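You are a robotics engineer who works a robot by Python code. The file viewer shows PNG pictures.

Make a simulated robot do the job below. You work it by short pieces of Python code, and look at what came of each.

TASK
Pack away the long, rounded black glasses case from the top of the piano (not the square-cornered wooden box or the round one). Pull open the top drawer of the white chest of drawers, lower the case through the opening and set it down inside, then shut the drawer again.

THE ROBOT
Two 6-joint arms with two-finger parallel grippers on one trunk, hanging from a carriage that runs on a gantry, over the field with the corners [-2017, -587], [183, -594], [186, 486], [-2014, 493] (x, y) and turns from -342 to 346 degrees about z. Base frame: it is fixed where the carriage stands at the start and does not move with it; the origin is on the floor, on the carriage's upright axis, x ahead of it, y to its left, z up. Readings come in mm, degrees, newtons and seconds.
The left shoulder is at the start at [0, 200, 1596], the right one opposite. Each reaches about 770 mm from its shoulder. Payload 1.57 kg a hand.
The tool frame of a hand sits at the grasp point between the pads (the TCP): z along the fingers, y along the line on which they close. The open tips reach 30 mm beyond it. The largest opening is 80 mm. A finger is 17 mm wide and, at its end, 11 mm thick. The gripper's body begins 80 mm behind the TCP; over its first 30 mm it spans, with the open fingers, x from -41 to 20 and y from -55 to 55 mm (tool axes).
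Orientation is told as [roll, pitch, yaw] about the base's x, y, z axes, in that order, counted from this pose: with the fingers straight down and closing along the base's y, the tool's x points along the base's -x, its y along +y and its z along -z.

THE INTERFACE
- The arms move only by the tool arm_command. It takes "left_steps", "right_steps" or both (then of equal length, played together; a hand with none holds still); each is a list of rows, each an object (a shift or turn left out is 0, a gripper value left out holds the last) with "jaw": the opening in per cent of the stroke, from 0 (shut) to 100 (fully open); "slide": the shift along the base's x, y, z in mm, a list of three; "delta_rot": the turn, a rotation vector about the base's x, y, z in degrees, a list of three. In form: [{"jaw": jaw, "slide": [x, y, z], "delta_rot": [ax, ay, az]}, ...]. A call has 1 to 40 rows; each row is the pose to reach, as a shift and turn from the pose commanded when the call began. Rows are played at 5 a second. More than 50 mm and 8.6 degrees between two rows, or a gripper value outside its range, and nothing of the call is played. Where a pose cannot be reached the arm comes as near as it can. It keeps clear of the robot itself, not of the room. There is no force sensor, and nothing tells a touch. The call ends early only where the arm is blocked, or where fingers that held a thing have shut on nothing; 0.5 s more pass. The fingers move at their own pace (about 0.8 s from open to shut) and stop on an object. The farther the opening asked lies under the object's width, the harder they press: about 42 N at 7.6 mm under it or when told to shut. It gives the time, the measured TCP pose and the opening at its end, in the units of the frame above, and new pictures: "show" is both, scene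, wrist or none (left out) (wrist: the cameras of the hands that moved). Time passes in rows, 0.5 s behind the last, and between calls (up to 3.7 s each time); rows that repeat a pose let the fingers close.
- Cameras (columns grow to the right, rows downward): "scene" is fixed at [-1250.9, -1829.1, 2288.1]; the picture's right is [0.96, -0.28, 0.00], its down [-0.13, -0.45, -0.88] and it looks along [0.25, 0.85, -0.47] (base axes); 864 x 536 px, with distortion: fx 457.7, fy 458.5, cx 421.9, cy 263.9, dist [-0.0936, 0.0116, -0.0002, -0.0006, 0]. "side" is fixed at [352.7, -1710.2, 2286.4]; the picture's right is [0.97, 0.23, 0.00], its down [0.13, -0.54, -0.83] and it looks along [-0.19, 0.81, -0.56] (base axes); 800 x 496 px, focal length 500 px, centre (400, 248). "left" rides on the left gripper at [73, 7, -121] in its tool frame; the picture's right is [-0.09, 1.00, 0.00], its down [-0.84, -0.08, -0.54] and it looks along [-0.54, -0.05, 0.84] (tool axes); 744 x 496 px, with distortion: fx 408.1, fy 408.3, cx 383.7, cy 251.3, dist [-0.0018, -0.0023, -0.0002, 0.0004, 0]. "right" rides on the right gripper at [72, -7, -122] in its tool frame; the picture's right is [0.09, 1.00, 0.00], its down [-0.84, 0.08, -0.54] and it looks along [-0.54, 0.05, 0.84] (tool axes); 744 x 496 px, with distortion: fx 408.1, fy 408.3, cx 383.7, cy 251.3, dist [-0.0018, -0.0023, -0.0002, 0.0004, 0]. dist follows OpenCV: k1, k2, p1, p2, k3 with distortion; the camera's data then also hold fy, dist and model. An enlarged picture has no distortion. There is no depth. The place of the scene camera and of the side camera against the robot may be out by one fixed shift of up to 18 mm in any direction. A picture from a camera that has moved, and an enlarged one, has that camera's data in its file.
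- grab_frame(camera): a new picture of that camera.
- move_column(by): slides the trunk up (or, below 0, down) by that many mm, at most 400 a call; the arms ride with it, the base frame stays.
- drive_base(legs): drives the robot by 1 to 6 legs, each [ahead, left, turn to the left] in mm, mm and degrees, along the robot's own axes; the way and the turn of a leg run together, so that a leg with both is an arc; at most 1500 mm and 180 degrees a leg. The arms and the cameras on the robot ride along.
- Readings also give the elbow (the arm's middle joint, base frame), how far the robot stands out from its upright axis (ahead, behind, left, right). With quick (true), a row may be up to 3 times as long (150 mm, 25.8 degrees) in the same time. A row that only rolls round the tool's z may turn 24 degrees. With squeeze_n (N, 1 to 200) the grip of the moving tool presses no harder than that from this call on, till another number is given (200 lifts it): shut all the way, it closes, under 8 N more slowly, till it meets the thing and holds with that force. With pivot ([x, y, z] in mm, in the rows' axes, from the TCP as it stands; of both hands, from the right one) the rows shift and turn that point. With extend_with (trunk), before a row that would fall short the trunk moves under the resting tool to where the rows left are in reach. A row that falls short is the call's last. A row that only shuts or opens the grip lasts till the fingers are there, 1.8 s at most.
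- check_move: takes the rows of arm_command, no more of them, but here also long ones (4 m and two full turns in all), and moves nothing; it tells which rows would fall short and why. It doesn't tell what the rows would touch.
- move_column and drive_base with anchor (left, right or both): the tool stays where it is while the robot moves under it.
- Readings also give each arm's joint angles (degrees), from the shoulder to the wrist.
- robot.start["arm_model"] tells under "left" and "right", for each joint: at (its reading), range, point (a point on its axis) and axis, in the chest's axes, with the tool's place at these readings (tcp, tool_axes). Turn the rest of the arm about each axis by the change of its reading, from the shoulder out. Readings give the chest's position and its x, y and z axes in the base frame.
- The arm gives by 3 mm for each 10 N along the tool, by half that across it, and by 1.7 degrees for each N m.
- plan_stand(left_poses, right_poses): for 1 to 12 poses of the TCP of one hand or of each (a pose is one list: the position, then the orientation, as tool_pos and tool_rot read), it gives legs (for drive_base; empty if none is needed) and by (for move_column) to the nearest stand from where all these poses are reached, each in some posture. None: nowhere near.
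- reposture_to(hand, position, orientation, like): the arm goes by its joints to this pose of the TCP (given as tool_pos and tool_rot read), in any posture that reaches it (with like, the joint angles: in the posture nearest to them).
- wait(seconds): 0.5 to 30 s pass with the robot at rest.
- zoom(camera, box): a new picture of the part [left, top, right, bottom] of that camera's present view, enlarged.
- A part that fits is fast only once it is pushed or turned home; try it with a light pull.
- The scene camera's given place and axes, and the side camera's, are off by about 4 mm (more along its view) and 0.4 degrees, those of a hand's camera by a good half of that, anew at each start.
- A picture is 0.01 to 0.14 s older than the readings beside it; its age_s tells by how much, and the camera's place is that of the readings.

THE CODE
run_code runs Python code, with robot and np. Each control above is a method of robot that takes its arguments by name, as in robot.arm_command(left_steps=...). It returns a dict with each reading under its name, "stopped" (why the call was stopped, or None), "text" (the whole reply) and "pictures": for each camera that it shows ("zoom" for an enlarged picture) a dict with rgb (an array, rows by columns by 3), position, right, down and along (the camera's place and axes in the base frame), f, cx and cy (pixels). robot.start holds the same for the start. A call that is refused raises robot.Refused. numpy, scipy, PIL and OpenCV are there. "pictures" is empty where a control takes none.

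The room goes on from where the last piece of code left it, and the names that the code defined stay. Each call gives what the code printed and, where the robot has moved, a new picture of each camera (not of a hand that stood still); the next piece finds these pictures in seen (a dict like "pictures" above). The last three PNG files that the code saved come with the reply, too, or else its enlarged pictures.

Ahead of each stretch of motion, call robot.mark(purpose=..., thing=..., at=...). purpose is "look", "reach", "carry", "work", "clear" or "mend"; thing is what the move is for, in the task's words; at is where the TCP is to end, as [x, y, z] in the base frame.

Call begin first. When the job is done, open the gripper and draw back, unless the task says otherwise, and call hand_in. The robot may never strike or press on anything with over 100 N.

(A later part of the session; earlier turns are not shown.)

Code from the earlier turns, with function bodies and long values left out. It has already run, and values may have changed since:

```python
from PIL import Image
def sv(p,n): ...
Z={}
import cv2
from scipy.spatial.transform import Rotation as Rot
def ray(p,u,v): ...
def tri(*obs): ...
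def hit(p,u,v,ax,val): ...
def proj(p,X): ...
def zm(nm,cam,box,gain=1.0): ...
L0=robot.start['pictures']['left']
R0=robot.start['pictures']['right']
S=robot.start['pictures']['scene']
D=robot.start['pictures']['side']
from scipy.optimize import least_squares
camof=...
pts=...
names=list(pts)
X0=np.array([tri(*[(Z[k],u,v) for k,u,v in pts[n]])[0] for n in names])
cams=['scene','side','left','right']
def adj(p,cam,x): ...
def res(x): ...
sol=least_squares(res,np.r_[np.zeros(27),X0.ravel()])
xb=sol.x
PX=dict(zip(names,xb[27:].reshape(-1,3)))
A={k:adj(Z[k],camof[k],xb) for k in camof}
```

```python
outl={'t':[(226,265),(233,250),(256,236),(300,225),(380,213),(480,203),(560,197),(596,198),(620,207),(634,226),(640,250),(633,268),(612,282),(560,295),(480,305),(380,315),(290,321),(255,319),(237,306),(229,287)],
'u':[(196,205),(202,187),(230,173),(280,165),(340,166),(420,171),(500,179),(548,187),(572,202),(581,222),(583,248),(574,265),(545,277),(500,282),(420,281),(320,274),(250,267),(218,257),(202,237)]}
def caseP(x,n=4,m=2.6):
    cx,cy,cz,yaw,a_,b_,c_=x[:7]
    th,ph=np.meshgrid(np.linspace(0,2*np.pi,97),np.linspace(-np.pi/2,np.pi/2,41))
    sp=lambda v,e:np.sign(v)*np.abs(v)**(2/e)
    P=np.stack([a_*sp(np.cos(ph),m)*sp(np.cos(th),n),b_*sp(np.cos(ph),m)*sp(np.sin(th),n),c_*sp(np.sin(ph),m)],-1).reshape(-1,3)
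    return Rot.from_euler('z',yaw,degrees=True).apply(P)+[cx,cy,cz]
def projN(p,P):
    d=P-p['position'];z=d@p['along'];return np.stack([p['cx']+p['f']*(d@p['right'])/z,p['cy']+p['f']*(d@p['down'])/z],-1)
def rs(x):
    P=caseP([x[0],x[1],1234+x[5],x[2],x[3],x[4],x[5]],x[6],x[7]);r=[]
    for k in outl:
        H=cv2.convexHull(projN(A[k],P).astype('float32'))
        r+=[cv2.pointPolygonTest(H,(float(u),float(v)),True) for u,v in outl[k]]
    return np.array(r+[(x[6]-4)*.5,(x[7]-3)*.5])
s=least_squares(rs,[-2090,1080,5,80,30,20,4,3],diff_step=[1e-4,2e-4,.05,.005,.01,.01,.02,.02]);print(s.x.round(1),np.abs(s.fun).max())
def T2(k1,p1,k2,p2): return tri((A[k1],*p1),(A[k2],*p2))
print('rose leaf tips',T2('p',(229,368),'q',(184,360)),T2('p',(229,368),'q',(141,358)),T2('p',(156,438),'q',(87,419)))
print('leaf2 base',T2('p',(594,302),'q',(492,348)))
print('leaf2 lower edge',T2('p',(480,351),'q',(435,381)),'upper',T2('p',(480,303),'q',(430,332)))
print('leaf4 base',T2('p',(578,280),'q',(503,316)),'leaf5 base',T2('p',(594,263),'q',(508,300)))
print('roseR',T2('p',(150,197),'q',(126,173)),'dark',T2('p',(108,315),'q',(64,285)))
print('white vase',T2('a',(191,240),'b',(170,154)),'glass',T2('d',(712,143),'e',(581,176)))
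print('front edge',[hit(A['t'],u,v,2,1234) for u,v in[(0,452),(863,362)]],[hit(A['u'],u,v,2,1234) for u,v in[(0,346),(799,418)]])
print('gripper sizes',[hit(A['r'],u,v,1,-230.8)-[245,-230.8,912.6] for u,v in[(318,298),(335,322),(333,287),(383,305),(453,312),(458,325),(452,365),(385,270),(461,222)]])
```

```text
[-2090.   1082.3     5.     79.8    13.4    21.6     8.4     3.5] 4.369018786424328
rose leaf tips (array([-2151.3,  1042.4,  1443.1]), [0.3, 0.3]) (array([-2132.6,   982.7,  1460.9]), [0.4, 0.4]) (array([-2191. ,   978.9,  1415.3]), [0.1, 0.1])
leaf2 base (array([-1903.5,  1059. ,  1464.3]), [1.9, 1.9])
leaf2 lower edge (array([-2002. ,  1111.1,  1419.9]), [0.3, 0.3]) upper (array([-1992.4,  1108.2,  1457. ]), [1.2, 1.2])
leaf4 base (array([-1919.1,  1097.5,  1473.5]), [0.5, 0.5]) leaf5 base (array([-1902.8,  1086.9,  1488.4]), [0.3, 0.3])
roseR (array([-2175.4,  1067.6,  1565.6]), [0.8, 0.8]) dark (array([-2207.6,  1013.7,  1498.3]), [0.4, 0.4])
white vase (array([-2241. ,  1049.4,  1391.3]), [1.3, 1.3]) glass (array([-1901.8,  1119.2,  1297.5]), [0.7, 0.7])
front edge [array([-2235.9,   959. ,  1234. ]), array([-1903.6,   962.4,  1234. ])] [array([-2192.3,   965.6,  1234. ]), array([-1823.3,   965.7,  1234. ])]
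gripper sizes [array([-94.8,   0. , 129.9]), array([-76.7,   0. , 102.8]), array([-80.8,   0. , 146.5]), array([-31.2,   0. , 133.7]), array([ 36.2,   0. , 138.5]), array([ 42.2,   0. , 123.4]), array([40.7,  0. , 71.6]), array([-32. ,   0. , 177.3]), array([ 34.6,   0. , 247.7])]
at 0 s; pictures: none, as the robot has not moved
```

```python
AM=robot.start['arm_model']
R0t=np.diag([-1.,1,-1])
def rpy2R(r): return Rot.from_euler('xyz',r,degrees=True).as_matrix()@R0t
def R2rpy(R): return Rot.from_matrix(R@R0t.T).as_euler('xyz',degrees=True)
def fk(hand,q,base):
    m=AM[hand];R=np.eye(3);t=np.zeros(3);P=[]
    for i in range(7):
        ax=np.array(m['axis'][i]);p=np.array(m['point'][i]);P.append(R@p+t)
        if i==2: continue
        Ri=Rot.from_rotvec(ax/np.linalg.norm(ax)*np.radians(q[i]-m['at'][i])).as_matrix()
        t=t+R@(p-Ri@p);R=R@Ri
    B=Rot.from_euler('z',base[3],degrees=True).as_matrix();o=np.array(base[:3],float)
    return B@(R@np.array(m['tcp'])+t)+o, B@R@np.array(m['tool_axes']).T, np.array(P)@B.T+o
print(fk('left',AM['left']['at'],[0,0,1596,0])[1].round(3), rpy2R([0,-28.6,0]).round(3))
idx=[0,1,3,4,5,6]
def ik(hand,pos,R,base,q0):
    rg=np.array(AM[hand]['range'])[idx]
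    def f(x):
        q=np.zeros(7);q[idx]=x;p,Rr,_=fk(hand,q,base)
        return np.r_[p-pos,300*Rot.from_matrix(Rr@R.T).as_rotvec()]
    s=least_squares(f,np.clip(np.array(q0,float)[idx],rg[:,0]+.1,rg[:,1]-.1),bounds=(rg[:,0],rg[:,1]))
    q=np.zeros(7);q[idx]=s.x;return q,np.linalg.norm(s.fun)
def seg(a,b,r0,r1=None,rm=None,n=12):
    r1=r0 if r1 is None else r1;t=np.linspace(0,1,n)[:,None]
    r=r0*(1-t)+r1*t+(0 if rm is None else rm*np.sin(np.pi*t))
    return np.c_[np.array(a)*(1-t)+np.array(b)*t,r]
OB={'leaf2':np.r_[seg([-2077,1120,1421],[-2002,1111,1420],1,3),seg([-2002,1111,1420],[-1915,1090,1450],3),seg([-2077,1120,1421],[-1992,1108,1457],1,3),seg([-1992,1108,1457],[-1915,1085,1462],3)],
'leaf1':seg([-2130,1160,1496],[-1950,1120,1470],1,1,18),'leaf3':seg([-2035,1150,1615],[-1930,1115,1490],1,1,25),'leaf4':seg([-1956,1072,1551],[-1919,1097,1473],1,1,25),
'leaf5':seg([-1830,1052,1413],[-1903,1087,1488],1,1,30),
'rA':seg([-2133,983,1461],[-2215,1010,1475],1,1,20),'rB':seg([-2151,1042,1443],[-2225,1045,1475],1,1,20),'rC':seg([-2166,1071,1495],[-2235,1060,1500],1,1,20),'rD':seg([-2191,979,1415],[-2230,1010,1465],1,1,22),
'roseR':np.array([[-2175,1068,1566,36]]),'roseD':np.array([[-2208,1014,1498,34]]),'ink':seg([-2172,988,1250],[-2172,988,1280],25,15,n=3),'wv':seg([-2241,1049,1275],[-2241,1049,1390],55,25),'gv':seg([-1902,1119,1250],[-1902,1119,1370],38)}
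def sdbox(P,lo,hi):
    lo=np.array(lo);hi=np.array(hi);q=np.abs(P-(lo+hi)/2)-(hi-lo)/2
    return np.linalg.norm(np.maximum(q,0),axis=1)+np.minimum(q.max(1),0)
def sdseg(P,a,b,r):
    a=np.array(a,float);b=np.array(b,float);t=np.clip((P-a)@(b-a)/((b-a)@(b-a)),0,1);return np.linalg.norm(P-a-t[:,None]*(b-a),axis=1)-r
def clear(pos,R,elbow=None):
    out={}
    for n,O in OB.items():
        P=(O[:,:3]-pos)@R
        ds=[sdbox(P,[-9,-55,-80],[9,55,30]),sdbox(P,[-20,-55,-125],[20,55,-80]),sdbox(P,[-42,-30,-125],[0,30,-80]),sdseg(P,[0,0,-135],[0,0,-200],36),sdseg(P,[0,0,-224],[0,0,-226],47),sdbox(P,[20,-12,-147],[96,26,-105])]
        if elbow is not None: ds.append(sdseg(O[:,:3],pos-225*R[:,2],elbow,38))
        out[n]=round(float((np.min(ds,0)-O[:,3]).min()))
    return out
CC=np.array([-2090,1083,1256.]);CY=5
def graspR(tx,ty,side,yaw=CY):
    # side=+1: camera to +x ; wrist leans to +x by tx and to -y by ty
    Rb=R0t if side<0 else Rot.from_euler('z',180,degrees=True).as_matrix()@R0t
    return Rot.from_euler('z',yaw,degrees=True).as_matrix()@Rot.from_euler('x',ty,degrees=True).as_matrix()@Rot.from_euler('y',tx,degrees=True).as_matrix()@Rb
for side in(1,-1):
  for tx in(10,15,20,25,30):
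    for ty in(4,8,12):
        R=graspR(tx,ty,side);p=CC+[5,0,0]-20*R[:,2];mins={}
        for off in[0*p,-R[:,2]*18,-R[:,2]*36]+[-R[:,2]*36+[0,-k,0] for k in(30,60,90,120)]:
            cl=clear(p+off,R,p+off-225*R[:,2]+[0,-237,0])
            for n in cl:mins[n]=min(mins.get(n,999),cl[n])
        print(side,tx,ty,sorted(mins.items(),key=lambda t:t[1])[:4])
```

```text
[[-0.878 -0.     0.479]
 [-0.     1.     0.   ]
 [-0.479  0.    -0.878]] [[-0.878  0.     0.479]
 [ 0.     1.     0.   ]
 [-0.479  0.    -0.878]]
1 10 4 [('leaf2', -13), ('leaf1', 4), ('leaf3', 12), ('leaf4', 22)]
1 10 8 [('leaf2', -5), ('leaf1', 20), ('leaf4', 25), ('leaf3', 27)]
1 10 12 [('leaf2', 5), ('leaf4', 32), ('leaf1', 36), ('gv', 37)]
1 15 4 [('leaf2', -15), ('leaf4', -2), ('leaf1', -1), ('leaf3', -1)]
1 15 8 [('leaf2', -7), ('leaf4', 2), ('leaf1', 15), ('leaf3', 15)]
1 15 12 [('leaf2', 2), ('leaf4', 10), ('gv', 26), ('leaf1', 31)]
1 20 4 [('leaf4', -25), ('leaf2', -13), ('leaf3', -11), ('leaf1', -5)]
1 20 8 [('leaf4', -20), ('leaf2', -10), ('leaf3', 6), ('gv', 9)]
1 20 12 [('leaf4', -9), ('leaf2', -2), ('gv', 14), ('leaf3', 24)]
1 25 4 [('leaf4', -46), ('leaf2', -17), ('leaf3', -16), ('gv', -9)]
1 25 8 [('leaf4', -37), ('leaf2', -10), ('gv', -3), ('leaf3', 2)]
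1 25 12 [('leaf4', -23), ('leaf2', -4), ('gv', 3), ('leaf3', 19)]
1 30 4 [('leaf4', -59), ('leaf2', -29), ('gv', -20), ('leaf3', -16)]
1 30 8 [('leaf4', -46), ('leaf2', -17), ('gv', -13), ('leaf5', -4)]
1 30 12 [('leaf4', -29), ('gv', -5), ('leaf2', -4), ('leaf5', 1)]
-1 10 4 [('leaf2', -13), ('rA', -12), ('rB', 1), ('leaf1', 4)]
-1 10 8 [('rA', -9), ('leaf2', -5), ('rB', 1), ('leaf1', 20)]
-1 10 12 [('rA', -9), ('rB', 4), ('leaf2', 5), ('leaf4', 32)]
-1 15 4 [('leaf2', -15), ('leaf4', -2), ('leaf1', -1), ('leaf3', -1)]
-1 15 8 [('leaf2', -7), ('leaf4', 2), ('rA', 3), ('leaf1', 15)]
-1 15 12 [('leaf2', 2), ('rA', 6), ('leaf4', 10), ('rB', 17)]
-1 20 4 [('leaf4', -25), ('leaf2', -13), ('leaf3', -11), ('leaf1', -5)]
-1 20 8 [('leaf4', -20), ('leaf2', -10), ('leaf3', 6), ('leaf1', 11)]
-1 20 12 [('leaf4', -9), ('leaf2', -2), ('rA', 21), ('leaf3', 24)]
-1 25 4 [('leaf4', -46), ('leaf2', -17), ('leaf3', -16), ('leaf1', -7)]
-1 25 8 [('leaf4', -37), ('leaf2', -10), ('leaf3', 2), ('leaf1', 8)]
-1 25 12 [('leaf4', -23), ('leaf2', -4), ('leaf3', 19), ('leaf1', 24)]
-1 30 4 [('leaf4', -59), ('leaf2', -29), ('leaf3', -16), ('leaf1', -8)]
-1 30 8 [('leaf4', -46), ('leaf2', -17), ('leaf5', -4), ('leaf3', 1)]
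-1 30 12 [('leaf4', -29), ('leaf2', -4), ('leaf5', 1), ('leaf3', 18)]
at 0 s; pictures: none, as the robot has not moved
```

```python
def clear(pos,R,elbow=None):
    out={}
    for n,O in OB.items():
        P=(O[:,:3]-pos)@R
        ds=[sdbox(P,[-9,-55,-80],[9,55,30]),sdbox(P,[-20,-55,-115],[20,55,-80]),sdbox(P,[-42,-30,-120],[0,30,-80]),sdseg(P,[0,0,-130],[0,0,-200],36),sdseg(P,[0,0,-224],[0,0,-226],47),sdbox(P,[20,-12,-147],[96,26,-105])]
        if elbow is not None: ds.append(sdseg(O[:,:3],pos-225*R[:,2],elbow,38))
        out[n]=round(float((np.min(ds,0)-O[:,3]).min()))
    return out
def top(cl,n=3): return sorted(cl.items(),key=lambda t:t[1])[:n]
for cx in(-1920,-1965,-2005):
  base=[cx,410,1596,45]
  for off in(-15,-25):
    for tx in(12,15):
      for ty in(6,9):
        R=graspR(tx,ty,1);p=CC+off*np.array([.996,.087,0])-20*R[:,2]
        best=min([ik('left',p,R,base,[40,55,0,55,s5*160,100,s7*90]) for s5 in(1,-1) for s7 in(1,-1)],key=lambda t:t[1])
        q=best[0];P=fk('left',q,base)[2]
        print(cx,off,tx,ty,q.round(),round(best[1],1),top(clear(p,R,P[4])))
```

```text
-1920 -15 12 6 [ 43.  57.   0.  48. 164. 101. -86.] 16.0 [('leaf2', 14), ('leaf1', 15), ('leaf3', 41)]
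-1920 -15 12 9 [ 43.  54.   0.  56. 164. 102. -86.] 13.7 [('leaf2', 22), ('leaf1', 26), ('rA', 45)]
-1920 -15 15 6 [ 43.  59.   0.  46. 164. 100. -85.] 0.6 [('leaf1', 11), ('leaf2', 12), ('leaf4', 32)]
-1920 -15 15 9 [ 42.  55.   0.  54. 164. 101. -85.] 0.0 [('leaf2', 20), ('leaf1', 22), ('leaf4', 35)]
-1920 -25 12 6 [ 44.  57.   0.  49. 164. 101. -87.] 16.4 [('leaf2', 16), ('leaf1', 17), ('rA', 37)]
-1920 -25 12 9 [ 44.  53.   0.  56. 164. 102. -87.] 14.5 [('leaf2', 24), ('leaf1', 29), ('rA', 37)]
-1920 -25 15 6 [ 44.  58.   0.  46. 164. 100. -86.] 1.0 [('leaf1', 13), ('leaf2', 14), ('ink', 39)]
-1920 -25 15 9 [ 44.  54.   0.  55. 164. 101. -87.] 0.0 [('leaf2', 22), ('leaf1', 25), ('ink', 39)]
-1965 -15 12 6 [ 38.  58.   0.  46. 164. 101. -81.] 14.3 [('leaf2', 14), ('leaf1', 15), ('rA', 38)]
-1965 -15 12 9 [ 38.  55.   0.  54. 164. 102. -81.] 10.6 [('leaf2', 22), ('leaf1', 26), ('rA', 38)]
-1965 -15 15 6 [ 38.  60.   0.  42. 164.  99. -80.] 0.0 [('leaf1', 11), ('leaf2', 12), ('leaf4', 32)]
-1965 -15 15 9 [ 37.  56.   0.  51. 163. 101. -80.] 0.0 [('leaf2', 20), ('leaf1', 22), ('leaf4', 35)]
-1965 -25 12 6 [ 39.  58.   0.  48. 164. 101. -82.] 14.5 [('leaf2', 16), ('leaf1', 17), ('rA', 30)]
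-1965 -25 12 9 [ 39.  54.   0.  55. 164. 102. -82.] 11.2 [('leaf2', 24), ('leaf1', 29), ('rA', 30)]
-1965 -25 15 6 [ 39.  59.   0.  44. 164. 100. -81.] 0.0 [('leaf1', 13), ('leaf2', 14), ('rA', 36)]
-1965 -25 15 9 [ 38.  55.   0.  53. 163. 101. -81.] 0.0 [('leaf2', 22), ('leaf1', 25), ('rA', 37)]
-2005 -15 12 6 [ 33.  60.   0.  42. 164.  99. -76.] 13.6 [('leaf2', 14), ('leaf1', 15), ('rA', 32)]
-2005 -15 12 9 [ 33.  57.   0.  50. 164. 101. -76.] 8.7 [('leaf2', 22), ('leaf1', 26), ('rA', 32)]
-2005 -15 15 6 [ 33.  63.   0.  36. 164.  97. -75.] 0.0 [('leaf1', 11), ('leaf2', 12), ('leaf4', 32)]
-2005 -15 15 9 [ 33.  58.   0.  46. 163. 100. -75.] 0.0 [('leaf2', 20), ('leaf1', 22), ('leaf4', 35)]
-2005 -25 12 6 [ 34.  59.   0.  44. 164. 100. -77.] 13.6 [('leaf2', 16), ('leaf1', 17), ('rA', 24)]
-2005 -25 12 9 [ 34.  56.   0.  52. 164. 102. -77.] 9.0 [('leaf2', 24), ('rA', 24), ('leaf1', 29)]
-2005 -25 15 6 [ 34.  62.   0.  39. 164.  98. -76.] 0.0 [('leaf1', 13), ('leaf2', 14), ('rA', 30)]
-2005 -25 15 9 [ 34.  57.   0.  48. 163. 101. -77.] 0.0 [('leaf2', 22), ('leaf1', 25), ('rA', 31)]
at 0 s; pictures: none, as the robot has not moved
```

```python
Rz=lambda a:Rot.from_euler('z',a,degrees=True).as_matrix()
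baseP=[-1935,410,1596,45]
G=CC-20*Rz(CY)[:,0]
q=[40,55,0,55,160,100,-85]
keys=[((8,-85,80),20,42),((6,-22,52),19,28),((6,-7,33),18,17),((6,-3,20.5),17,8),((15,-25,35),19,17),((45,-75,60),20,35)]
for dp,tx,ty in keys:
    R=graspR(tx,ty,1);p=G+Rz(CY)@dp;q,e=ik('left',p,R,baseP,q);P=fk('left',q,baseP)[2]
    print(p.round(),q.round(),round(e,1),top(clear(p,R,P[4])),'elbow',P[3].round())
dp,tx,ty=keys[0];Rh=graspR(tx,ty,1);ph=G+Rz(CY)@dp;qh,e=ik('left',ph,Rh,baseP,q)
p0,R0_,P=fk('left',qh,[0.4,-0.8,1596.4,0]);print('hover at start',p0.round(1),R2rpy(R0_).round(1))
qs=np.array(AM['left']['at'])
for t in np.linspace(0,1,9):print(fk('left',qs+(qh-qs)*t,[0,0,1596,0])[0].round())
baseC=[175,-400,1200,0]
for yaw in(-90,-100):
  for z,ty in((730,8),(830,15),(950,32)):
    R=graspR(17,ty,1,yaw);q,e=ik('left',np.array([630,-250,z]),R,baseC,[0,40,0,70,160,100,-85]);print(yaw,z,q.round(),round(e,1),fk('left',q,baseC)[2][3:6].round().tolist())
for x in(714,480,400):
    q,e=ik('right',np.array([x,-631,771]),rpy2R([0,-75,0]),baseC,AM['right']['at']);print(x,q.round(),round(e,1),fk('right',q,baseC)[2][3].round())
```

```text
[-2095.   997.  1336.] [ 32.  23.   0. 119. 148. 104. -83.] 0.0 [('ink', 45), ('rA', 53), ('rB', 76)] elbow [-2044.   695.  1330.]
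[-2102.  1060.  1308.] [ 37.  38.   0.  90. 155. 103. -84.] 0.0 [('ink', 40), ('leaf2', 43), ('rB', 50)] elbow [-2048.   762.  1378.]
[-2103.  1075.  1289.] [ 39.  47.   0.  70. 159. 103. -84.] 0.0 [('leaf2', 21), ('leaf4', 39), ('ink', 43)] elbow [-2051.   796.  1416.]
[-2104.  1079.  1276.] [ 40.  56.   0.  50. 162. 101. -84.] 0.0 [('leaf2', 17), ('leaf1', 18), ('leaf4', 31)] elbow [-2054.   821.  1455.]
[-2093.  1058.  1291.] [ 37.  44.   0.  76. 157. 107. -84.] 0.0 [('leaf2', 32), ('leaf4', 39), ('ink', 44)] elbow [-2044.   785.  1403.]
[-2059.  1010.  1316.] [ 28.  28.   0. 107. 147. 107. -80.] 0.0 [('ink', 74), ('rA', 82), ('leaf5', 84)] elbow [-2026.   716.  1345.]
hover at start [ 302.9  527.3 1336.4] [-43.8 -14.7 153.7]
[229. 200. 913.]
[ 364.  221. 1018.]
[ 440.  289. 1148.]
[ 446.  381. 1265.]
[ 402.  467. 1339.]
[ 344.  528. 1364.]
[ 303.  556. 1355.]
[ 292.  554. 1339.]
[ 302.  528. 1336.]
-90 730 [-15.  36.   0.  54. 161.  87. -73.] 0.0 [[373.0, -254.0, 975.0], [446.0, -274.0, 942.0], [600.0, -316.0, 943.0]]
-90 830 [-16.  32.   0.  84. 159. 106. -79.] 0.0 [[358.0, -253.0, 962.0], [437.0, -276.0, 966.0], [574.0, -316.0, 1038.0]]
-90 950 [-19.  33.   0. 110. 151. 115. -85.] 0.0 [[358.0, -262.0, 964.0], [426.0, -285.0, 1004.0], [516.0, -316.0, 1132.0]]
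-100 730 [-15.  33.   0.  61. 162.  87. -84.] 0.0 [[360.0, -249.0, 963.0], [435.0, -269.0, 934.0], [589.0, -310.0, 943.0]]
-100 830 [-15.  30.   0.  89. 161. 104. -90.] 0.0 [[349.0, -247.0, 954.0], [428.0, -269.0, 961.0], [564.0, -305.0, 1038.0]]
-100 950 [-16.  31.   0. 115. 158. 114. -94.] 0.0 [[352.0, -251.0, 957.0], [420.0, -270.0, 1001.0], [506.0, -295.0, 1132.0]]
714 [  6.  13.   0.  65.  64.  -6. -65.] 0.0 [ 275. -609.  912.]
480 [ 20. -31.   0. 106.  87. -19. -93.] 0.0 [  57. -557.  922.]
400 [ 76. -41.   0. 109. -99.  72.  71.] 0.0 [ 134. -432.  949.]
at 0 s; pictures: none, as the robot has not moved
```

```python
robot.mark(purpose='reach',thing='black glasses case',at=[-2104,1079,1276])
st=robot.reposture_to(hand='left',position=p0.round(1).tolist(),orientation=R2rpy(R0_).round(2).tolist(),like=qh.round(1).tolist())
print(st['text'])
def leg(cur,tgt):
    th=np.radians(tgt[2]-cur[2]);dv=np.array([tgt[0]-cur[0],tgt[1]-cur[1],0.])
    v=Rz(-cur[2]-np.degrees(th)/2)@dv/np.sinc(th/2/np.pi)
    return [round(float(v[0]),1),round(float(v[1]),1),round(float(np.degrees(th)),2)]
if st['stopped'] is None and abs(st['left_joint angles'][4]-qh[4])<10:
    l1=leg(st['robot x, y, heading'],[-1400,130,45]);print(l1)
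    st=robot.drive_base(legs=[l1]);print(st['text'])
```

```text
clock: 3.6
left_tool_pos: [303.0, 527.3, 1336.6]
left_tool_rot: [-43.6, -14.8, 153.6]
left_gripper_width: 80.0
left_joint angles: [32.2, 22.9, 0.0, 119.0, 147.7, 104.3, -83.5]
left_elbow: [125.1, 279.4, 1332.4]
right_tool_pos: [245.1, -230.7, 912.6]
right_tool_rot: [0.0, 0.0, -0.1]
right_gripper_width: 80.0
right_joint angles: [7.1, 7.7, 0.0, 47.3, 0.0, -55.0, -7.1]
right_elbow: [74.4, -206.3, 1301.5]
trunk travel left (down, up): [-595.0, 41.0]
robot x, y, heading: [1.8, -1.6, -0.1]
stands out: [369.0, 94.0, 581.0, 285.0]
chest position: [0.4, -0.8, 1596.4]
chest axes: [[1.0, 0.0, 0.0], [0.0, 1.0, 0.0], [0.0, 0.0, 1.0]]
[-1278.0, 674.2, 45.1]
clock: 10.7
left_tool_pos: [-1553.4, 715.8, 1336.9]
left_tool_rot: [-43.6, -14.8, -160.8]
left_gripper_width: 80.0
left_joint angles: [32.1, 22.9, 0.0, 119.0, 147.7, 104.3, -83.4]
left_elbow: [-1498.5, 416.3, 1330.1]
right_tool_pos: [-1051.7, 145.0, 913.1]
right_tool_rot: [0.1, 0.0, 45.6]
right_gripper_width: 80.0
right_joint angles: [7.1, 7.7, 0.0, 47.3, 0.0, -55.0, -7.1]
right_elbow: [-1190.2, 36.2, 1300.9]
trunk travel left (down, up): [-595.0, 41.0]
robot x, y, heading: [-1388.1, 128.5, 45.5]
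stands out: [369.0, 94.0, 581.0, 285.0]
chest position: [-1388.2, 131.8, 1595.9]
chest axes: [[0.6985, 0.7156, 0.0001], [-0.7156, 0.6985, 0.0], [-0.0001, -0.0001, 1.0]]
cut short: leg 1
at 11 s; pictures: scene, right, left, side
```

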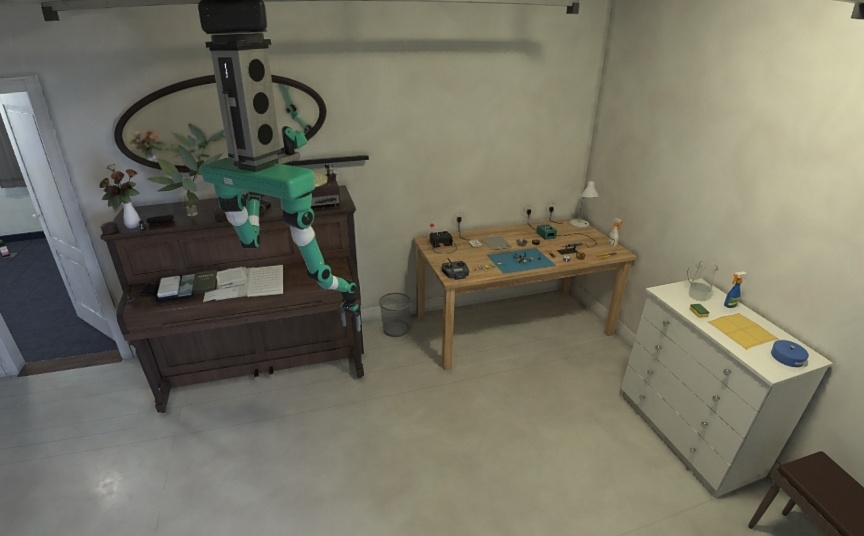

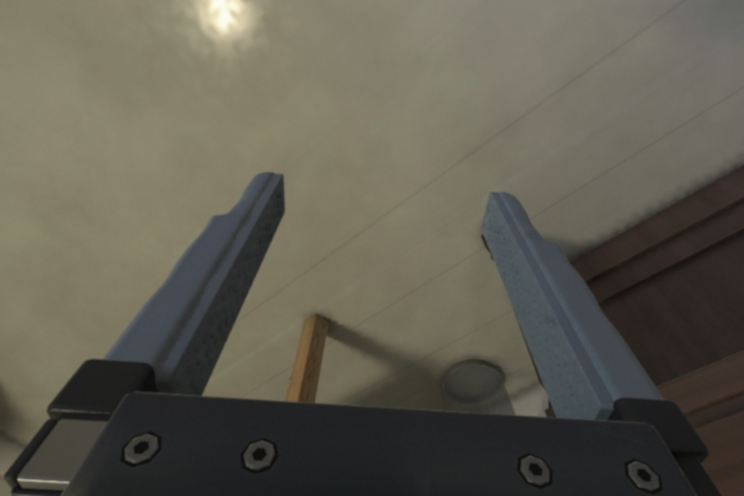

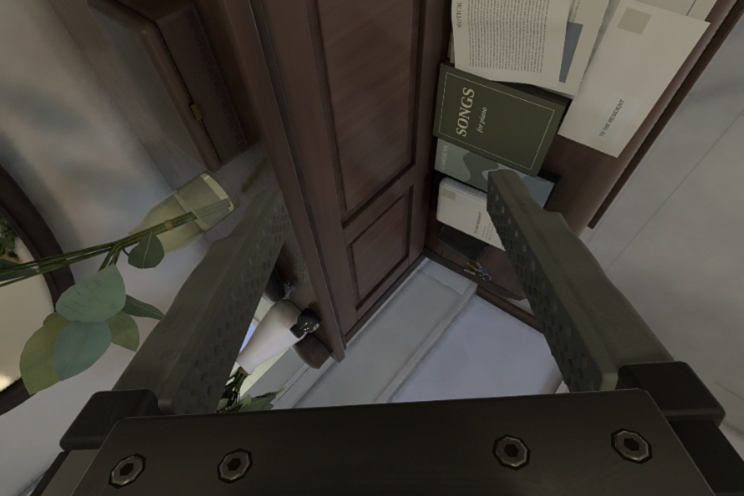

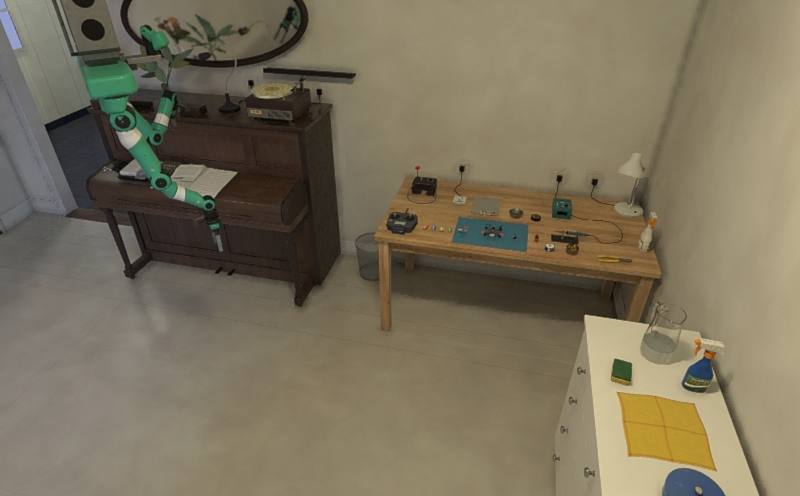

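```python
L1=seen['left']
def overlay(nm,p,P,gain=1.6):
    im=(255*(np.asarray(p['rgb'])/255.)**(1/gain)).astype('uint8').copy()
    for n,X in P.items():
        u,v=proj(p,X)
        if abs(u)<3000 and abs(v)<3000:
            cv2.circle(im,(int(round(u)),int(round(v))),3,(255,0,0),1);cv2.putText(im,n,(int(u)+5,int(v)-4),0,.4,(255,255,0))
    Image.fromarray(im).save(nm+'.png')
LM={n:PX[n] for n in['ink','pFL','seamL','seamR','leaf1','leaf2','leaf3','leaf4','leaf5']};LM['CC']=CC;LM['gv']=[-1901.8,1119.2,1297.5];LM['rA']=[-2133,983,1461];LM['rD']=[-2191,979,1415]
overlay('v',zm('v','left',[190,250,400,420]),LM);overlay('w',zm('w','left',[0,160,280,420]),LM)
```

```text
at 11 s; pictures: v.png, w.png
```

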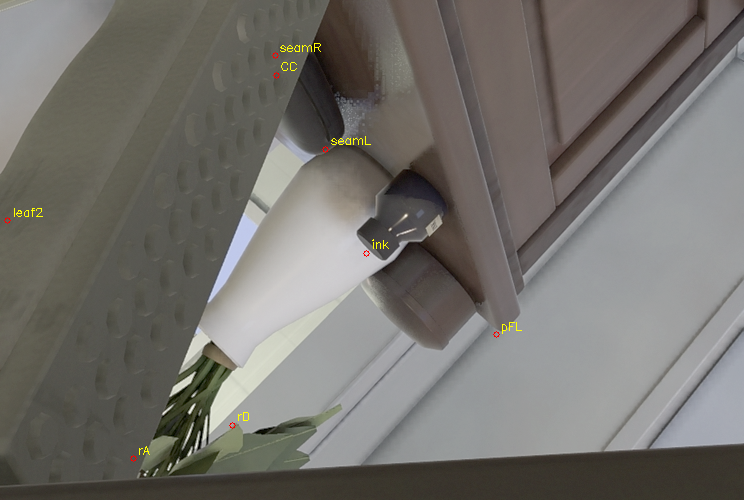

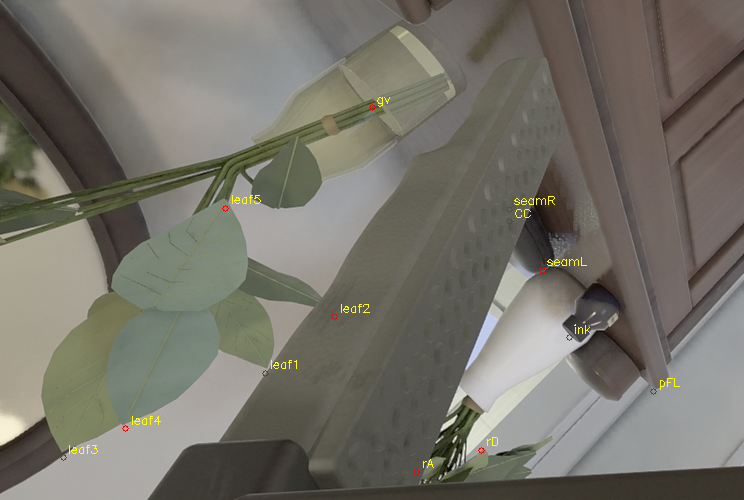

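```python
OB['lowleaf']=seg([-1831,1060,1359],[-1900,1100,1395],1,1,22)
cur=st['robot x, y, heading'];pc=np.array(st['left_tool_pos']);Rc=rpy2R(st['left_tool_rot'])
dv=np.array([-1933-cur[0],410-cur[1],0]);mn=999
for t in np.linspace(0.4,1,7):
    cl=top(clear(pc+t*dv,Rc,np.array(st['left_elbow'])+t*dv),2);print((pc+t*dv).round(),cl);mn=min(mn,cl[0][1])
if mn>25:
    st=robot.drive_base(legs=[leg(cur,[-1933,410,cur[2]])]);print(st['text'])
```

```text
[-1771.   828.  1337.] [('lowleaf', 176), ('leaf5', 177)]
[-1826.   857.  1337.] [('lowleaf', 137), ('leaf5', 143)]
[-1880.   885.  1337.] [('lowleaf', 113), ('leaf5', 124)]
[-1935.   913.  1337.] [('lowleaf', 111), ('gv', 112)]
[-1989.   941.  1337.] [('gv', 112), ('leaf5', 121)]
[-2044.   969.  1337.] [('ink', 98), ('rA', 102)]
[-2098.   997.  1337.] [('ink', 42), ('rA', 51)]
clock: 14.3
left_tool_pos: [-2104.2, 988.6, 1336.3]
left_tool_rot: [-43.5, -14.8, -160.0]
left_gripper_width: 80.0
left_joint angles: [32.1, 22.9, 0.0, 119.0, 147.7, 104.3, -83.4]
left_elbow: [-2043.3, 688.4, 1329.5]
right_tool_pos: [-1596.0, 423.7, 912.9]
right_tool_rot: [0.0, 0.0, 46.4]
right_gripper_width: 80.0
right_joint angles: [7.1, 7.7, 0.0, 47.3, 0.0, -55.0, -7.1]
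right_elbow: [-1730.0, 314.5, 1300.6]
trunk travel left (down, up): [-595.0, 41.0]
robot x, y, heading: [-1931.8, 408.1, 46.0]
stands out: [369.0, 94.0, 581.0, 285.0]
chest position: [-1931.7, 405.7, 1594.7]
chest axes: [[0.6894, 0.7244, 0.0], [-0.7244, 0.6894, -0.0001], [-0.0001, 0.0, 1.0]]
at 14 s; pictures: scene, right, left, side
```

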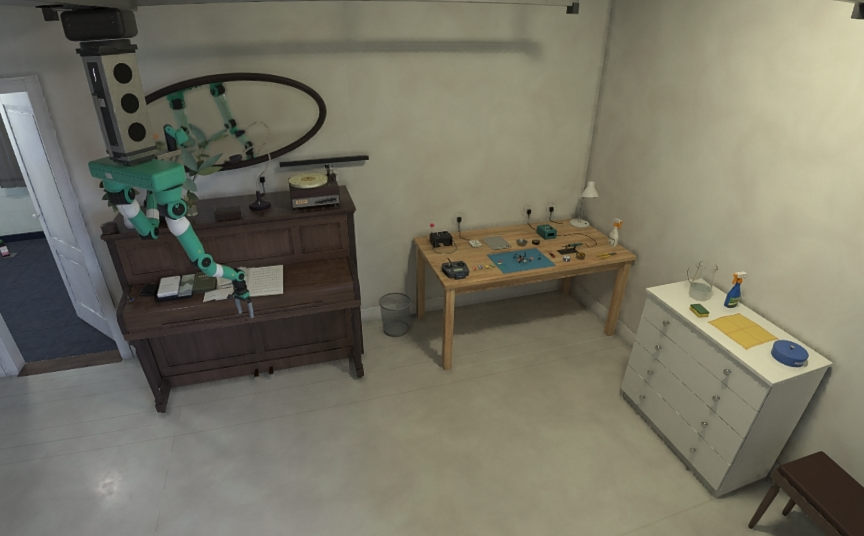

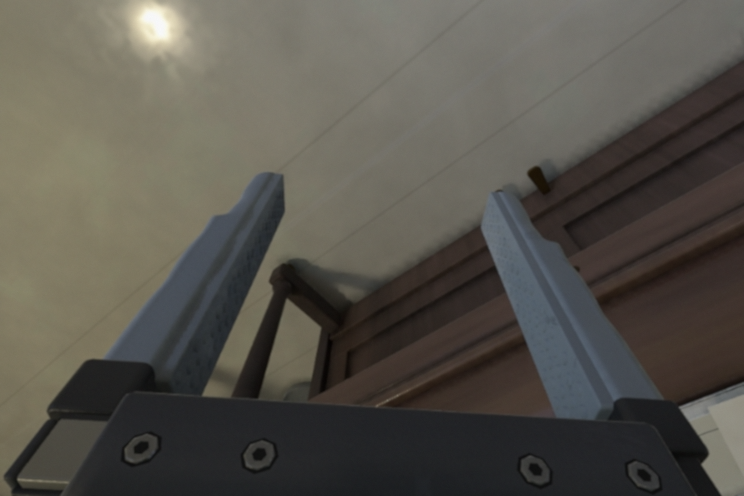

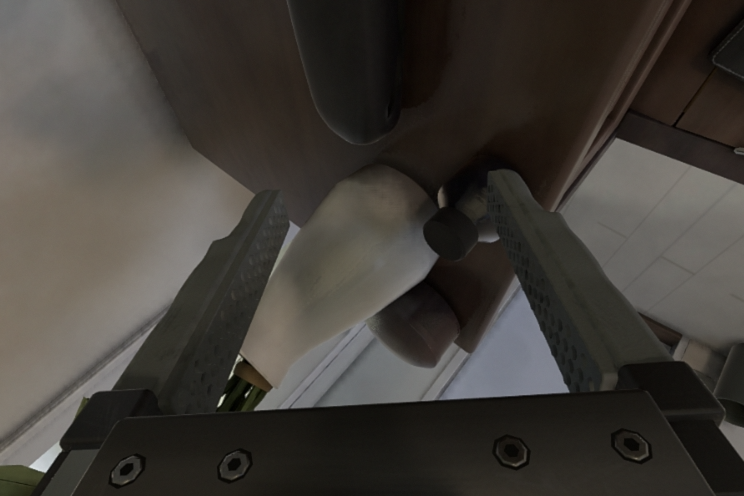

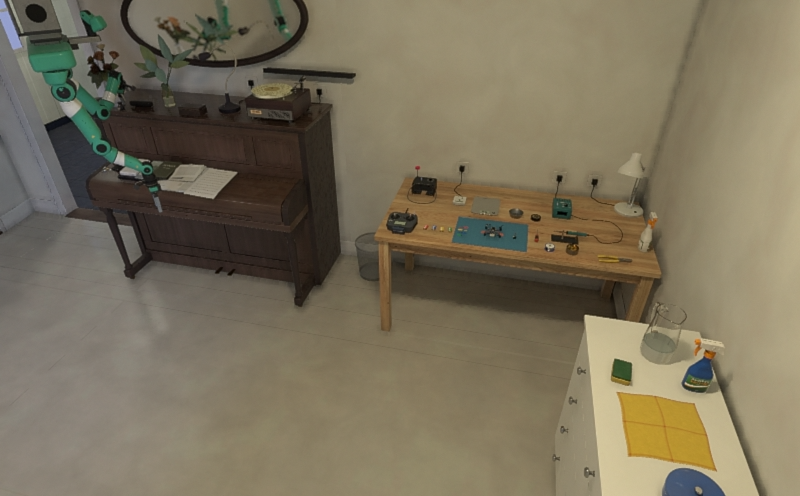

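```python
L2=seen['left'];LM['pBL']=PX['pBL'];st2=st
overlay('L2',L2,LM,2.0);zm('x','left',[220,0,490,180],2.4);overlay('y',zm('y','side',[85,62,175,118]),{'tcp':st['left_tool_pos']})
```

```text
at 14 s; pictures: L2.png, x.png, y.png
```

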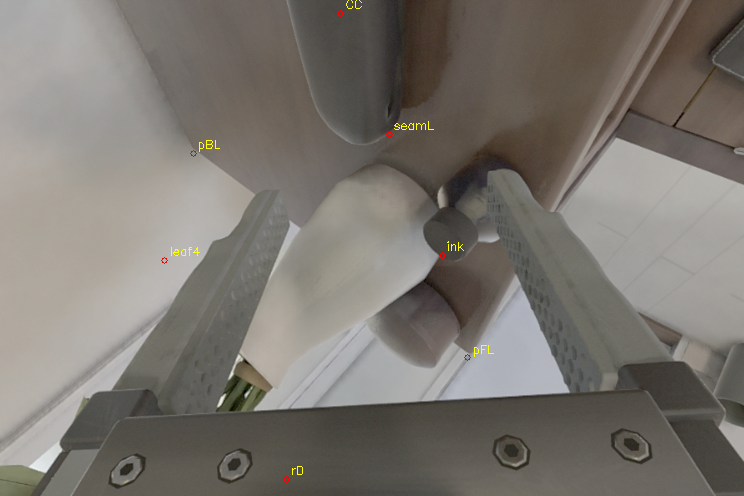

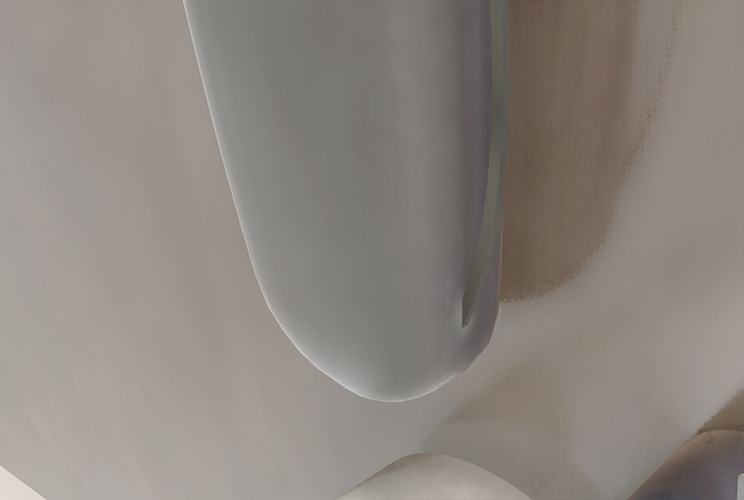

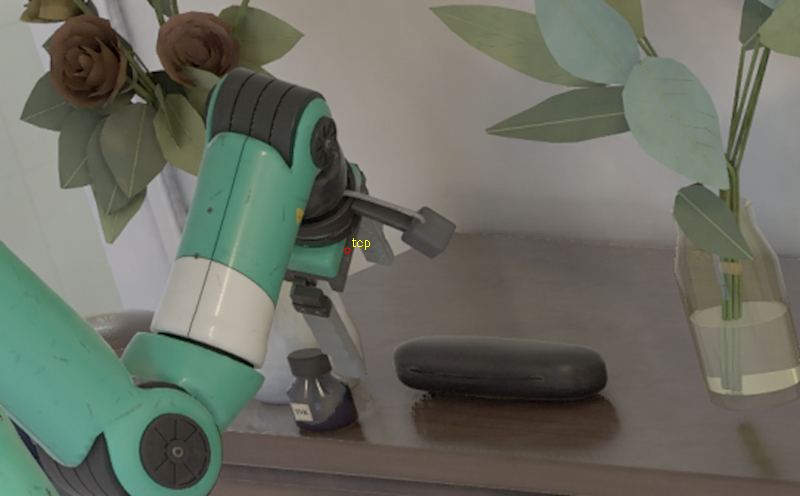

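```python
pc=np.array(st['left_tool_pos']);Rc=rpy2R(st['left_tool_rot'])
tips={f'{sx}{sy}':pc+Rc@[8.5*sx,40*sy,30] for sx in(1,-1) for sy in(-1,1)}
overlay('z1',zm('z1','left',[230,130,560,350]),tips,2.0)
overlay('z2',zm('z2','left',[350,190,560,380]),{},2.4)
tt=dict(tips);tt['cam']=L2['position']
p=zm('z3','side',[112,78,148,112]);overlay('z3',adj(p,'side',xb),tt,1.8)
```

```text
at 14 s; pictures: z1.png, z2.png, z3.png
```

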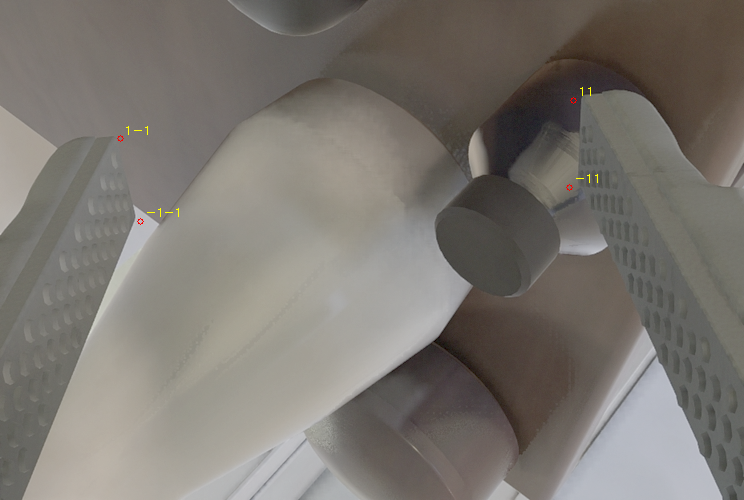

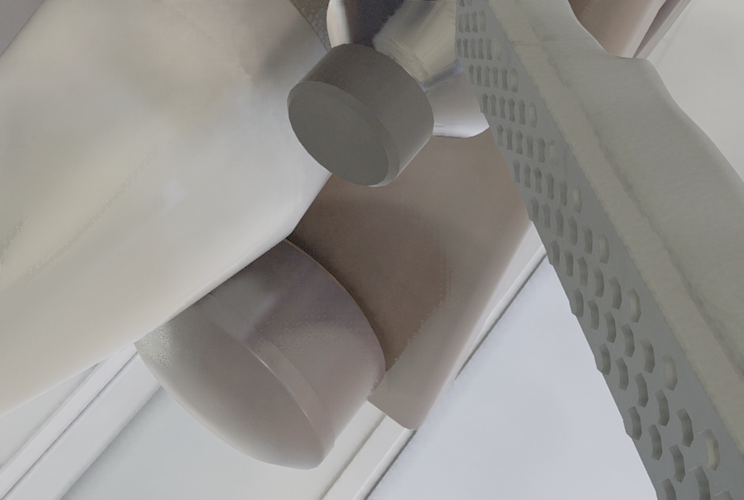

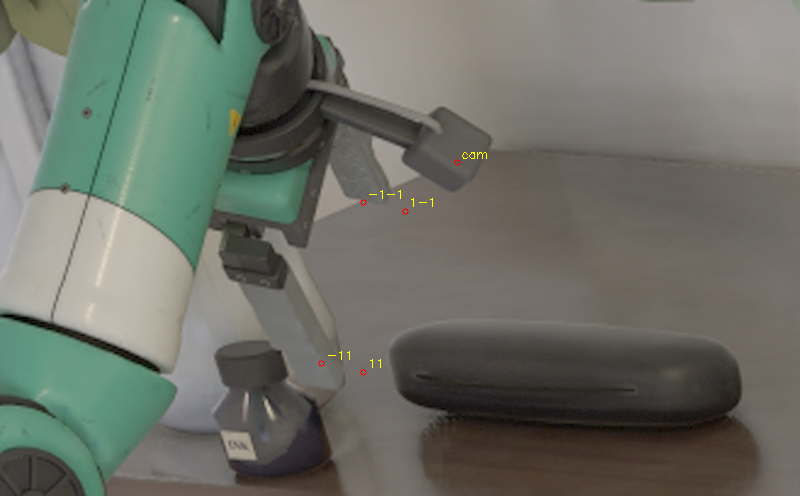

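```python
Z['L2']=L2
pts2={k:list(pts[k]) for k in['ink','seamL','seamR','pFL','pBL','leaf1','leaf2','leaf3','leaf4','leaf5']}
pts2['ink']+=[('z2',339,136),('v',371,243)];pts2['seamL']+=[('x',463,322)];pts2['pBL']+=[('L2',192,147)];pts2['pFL']+=[('z2',402,425)]
pts2['leaf3']+=[('w',60,454)];pts2['leaf4']+=[('w',122,425)];pts2['leaf5']+=[('w',225,198)]
n2=list(pts2)
def cam2(k,x):
    if k in A and camof[k] in('scene','side'):
        q=dict(A[k]);q['position']=q['position']+(x[0:3] if camof[k]=='scene' else x[3:6]);return q
    if k=='z3':
        q=adj(Z[k],'side',xb);q['position']=q['position']+x[3:6];return q
    if k in'vw':
        q=dict(Z[k]);q['position']=q['position']+x[6:9];return q
    return Z[k]
def res2(x):
    r=list(x[:6]/8)+list(x[6:9]/3);X=dict(zip(n2,x[9:].reshape(-1,3)))
    for n in n2:
        for k,u,v in pts2[n]:
            p=cam2(k,x);sg=2 if k in A else p['f']*0.004
            if n in('pFL','seamL'):sg*=2
            r+=list((proj(p,X[n])-[u,v])/sg)
    p=cam2('z3',x)
    r+=list((proj(p,pc+Rc@[8.5,-41.5,30])-[390,206])/2)+list((proj(p,pc+Rc@[-8.5,-41.5,30])-[349,198])/2)
    return np.array(r)
s2=least_squares(res2,np.r_[np.zeros(9),np.array([PX[n] for n in n2]).ravel()]);x2=s2.x;print(s2.cost,x2[:9].round(1))
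PX2=dict(zip(n2,x2[9:].reshape(-1,3)))
for n in n2:print(n,PX2[n].round(1),(PX2[n]-PX[n]).round(1))
outl['x']=[(183,0),(205,90),(230,190),(253,270),(272,315),(300,352),(335,382),(365,398),(395,402),(430,393),(465,370),(490,340),(499,305),(503,220),(509,130),(510,40),(510,0)]
def hulld(H,pts_):
    H=H[:,0,:].astype(float);E=np.roll(H,-1,0)-H;N=np.c_[E[:,1],-E[:,0]];N/=np.linalg.norm(N,axis=1)[:,None]+1e-12
    if ((H.mean(0)-H)*N).sum(1).mean()>0:N=-N
    return [np.max(((np.array(q)-H)*N).sum(1)) for q in pts_]
def rs(x):
    P=caseP(x[:7],x[7],x[8]);r=[]
    for k in outl:
        p=cam2(k,x2);H=cv2.convexHull(projN(p,P).astype('float32'))
        r+=list(np.array(hulld(H,outl[k]))/(1.5 if k in 'tu' else 4))
    return np.array(r+[(x[7]-4)*.5,(x[8]-3)*.5])
def jac(f,x,h): return np.array([(f(x+np.eye(len(x))[i]*h[i])-f(x-np.eye(len(x))[i]*h[i]))/(2*h[i]) for i in range(len(x))]).T
hh=[.3,.3,.3,.2,.3,.3,.3,.05,.05]
s=least_squares(rs,[-2084,1083,1256,5,80,28,18,4,3],jac=lambda x:jac(rs,x,hh));print(s.x.round(1),np.abs(s.fun).max())
```

```text
4.775931342110165 [ 6.9  1.7 -1.8  5.7  2.7 -1.5  0.2  1.6  1.6]
ink [-2165.    990.6  1286.7] [ 6.7  2.1 -2. ]
seamL [-2133.6  1050.2  1259.4] [ 7.1  2.2 -1.9]
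seamR [-2026.3  1057.7  1258.9] [ 7.2  0.7 -1.1]
pFL [-2404.7   963.4  1231.7] [ 5.7  3.6 -2.1]
pBL [-2407.1  1443.8  1231.5] [ 6.8  2.  -2.3]
leaf1 [-2122.8  1160.3  1494.4] [ 7.2  0.7 -1.3]
leaf2 [-2069.4  1120.4  1419.6] [ 7.2  0.7 -1.2]
leaf3 [-2027.6  1149.8  1613.6] [ 7.6 -0.1 -1.1]
leaf4 [-1948.7  1072.   1550.3] [ 7.8 -0.4 -0.9]
leaf5 [-1823.1  1053.3  1411.7] [ 6.8  1.4 -1.6]
[-2081.3  1080.5  1255.6     3.2    79.4    26.8    17.      3.6     5.3] 3.310767858945125
at 14 s; pictures: none, as the robot has not moved
```

```python
from scipy.interpolate import PchipInterpolator
for n in OB: OB[n]=OB[n]+[7,1,-1.3,0]
CC=np.array([-2081.3,1081,1255.5]);CY=3.8;G=CC-20*Rz(CY)[:,0]
def baseof(st): 
    ax=st['chest axes'][0];return list(st['chest position'])+[np.degrees(np.arctan2(ax[1],ax[0]))]
def path(st,hand,keys,v=25,w=5,jaw=None):
    p0=np.array(st[hand+'_tool_pos']);R0=rpy2R(st[hand+'_tool_rot'])
    Y=[np.zeros(6)]+[np.r_[np.array(p)-p0,np.degrees(Rot.from_matrix((R0 if R is None else R)@R0.T).as_rotvec())] for p,R in keys]
    Y=np.array(Y);dY=np.diff(Y,axis=0);T=np.r_[0,np.cumsum(np.maximum(np.linalg.norm(dY[:,:3],axis=1)/v,np.linalg.norm(dY[:,3:],axis=1)/w))]
    f=PchipInterpolator(T,Y);n=max(2,int(np.ceil(T[-1]*1.3)));u=np.arange(1,n+1)/n;sN=(0.4*u+0.6*(3*u**2-2*u**3))
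    rows=[];poses=[]
    for k,y in zip(sN,f(sN*T[-1])):
        r={'slide':y[:3].round(2).tolist(),'delta_rot':y[3:].round(3).tolist()}
        if jaw is not None:r['jaw']=jaw
        rows.append(r);poses.append((p0+y[:3],Rot.from_rotvec(np.radians(y[3:])).as_matrix()@R0))
    return rows,poses
def sim(st,hand,poses,extra=None,obs=True):
    q=st[hand+'_joint angles'];b=baseof(st)
    for p,R in poses:
        q,e=ik(hand,p,R,b,q);P=fk(hand,q,b)[2]
        print(p.round(),q.round(),round(e,1),top(clear(p,R,P[4]),2) if obs else P[3].round(),extra(p,R) if extra else '')
CP=caseP([*CC,CY,80,29,18],3.6,3.5)
def fing(p,R,w=41):
    P=(CP-p)@R;d=[sdbox(P,[-8.5,w,-80],[8.5,w+11,30]).min(),sdbox(P,[-8.5,-w-11,-80],[8.5,-w,30]).min()]
    z=min((p+R@[a,b,30])[2] for a in(-8.5,8.5) for b in(-w-11,w+11))
    return 'near/far',np.round(d,1),'low',round(z,1)
rows,poses=path(st,'left',[(G+Rz(CY)@[12,-20,52],graspR(19,26,1,CY))],v=18,w=4)
sim(st,'left',poses,fing);print(robot.check_move(left_steps=rows)['text'])
```

```text
[-2102.   997.  1333.] [ 32.  25.   0. 116. 149. 105. -84.] 0.0 [('ink', 32), ('rA', 42)] ('near/far', array([68.8, 64.8]), 'low', np.float64(1275.9))
[-2100.  1009.  1328.] [ 33.  28.   0. 111. 150. 105. -84.] 0.0 [('ink', 32), ('rA', 39)] ('near/far', array([57.8, 55.2]), 'low', np.float64(1271.8))
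[-2096.  1025.  1322.] [ 34.  32.   0. 104. 151. 105. -84.] 0.0 [('ink', 33), ('rA', 37)] ('near/far', array([44.8, 45.6]), 'low', np.float64(1267.1))
[-2093.  1040.  1316.] [ 34.  35.   0.  96. 153. 105. -84.] 0.0 [('ink', 36), ('rA', 44)] ('near/far', array([31.8, 36.5]), 'low', np.float64(1262.6))
[-2090.  1053.  1311.] [ 34.  39.   0.  89. 154. 104. -84.] 0.0 [('ink', 41), ('leaf2', 49)] ('near/far', array([21.7, 30.2]), 'low', np.float64(1258.9))
[-2088.  1061.  1308.] [ 35.  41.   0.  85. 155. 103. -83.] 0.0 [('leaf2', 40), ('ink', 45)] ('near/far', array([15.5, 27.7]), 'low', np.float64(1256.7))
every row is in reach
at 14 s; pictures: scene, side
```

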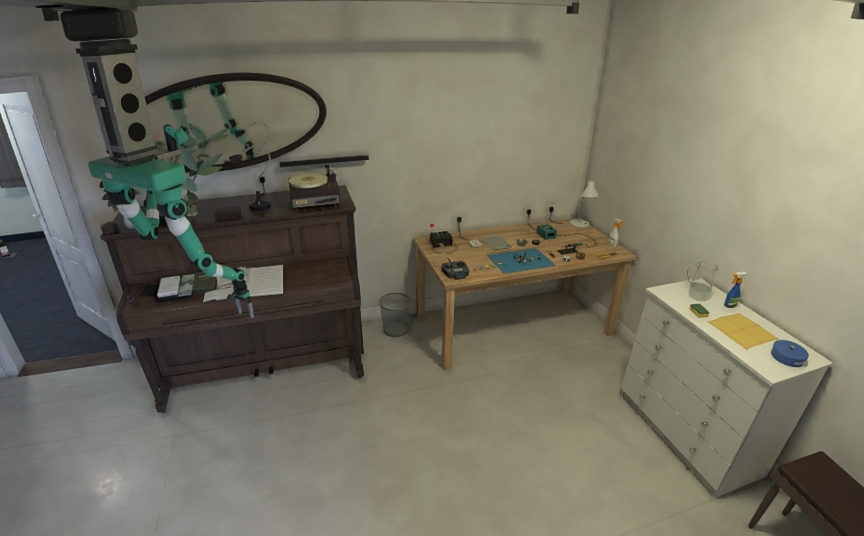

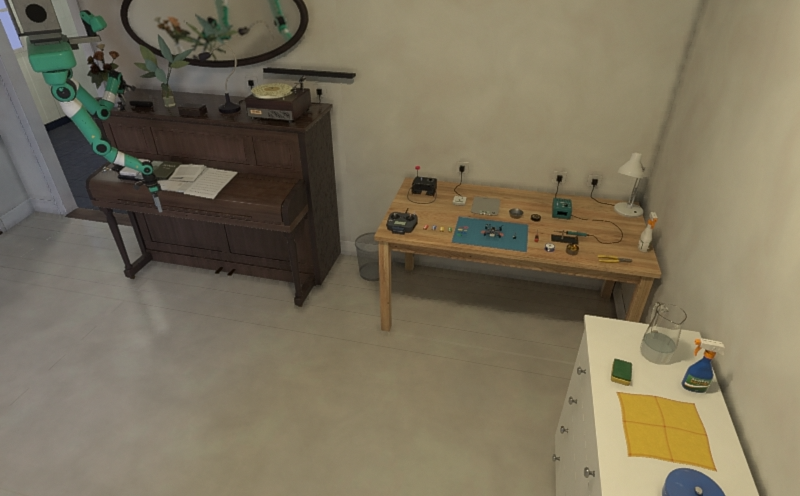

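```python
robot.mark(purpose='reach',thing='black glasses case',at=[-2095,1077,1276])
st=robot.arm_command(left_steps=rows,show='wrist');print(st['text']);L3=st['pictures']['left'];Z['L3']=L3
zm('x3','left',[180,0,600,280],2.4);zm('y3','side',[100,50,190,116],1.6)
```

```text
clock: 16.1
left_tool_pos: [-2088.8, 1061.0, 1308.9]
left_tool_rot: [-27.3, -17.2, -167.6]
left_gripper_width: 80.0
left_joint angles: [34.5, 40.9, 0.0, 84.8, 154.9, 103.1, -83.3]
left_elbow: [-2038.6, 761.1, 1391.8]
right_tool_pos: [-1596.5, 423.8, 912.9]
right_tool_rot: [0.0, 0.0, 46.4]
right_gripper_width: 80.0
right_joint angles: [7.1, 7.7, 0.0, 47.3, 0.0, -55.0, -7.1]
right_elbow: [-1730.0, 314.5, 1300.6]
left joints allow a turn about the tool's z of: [80.0, -250.0]
trunk travel left (down, up): [-595.0, 41.0]
robot x, y, heading: [-1932.2, 408.2, 46.0]
stands out: [439.0, 94.0, 618.0, 285.0]
chest position: [-1932.1, 405.8, 1594.7]
chest axes: [[0.6894, 0.7244, 0.0], [-0.7244, 0.6894, 0.0], [0.0, 0.0, 1.0]]
at 16 s; pictures: scene, left, side, x3.png, y3.png
```

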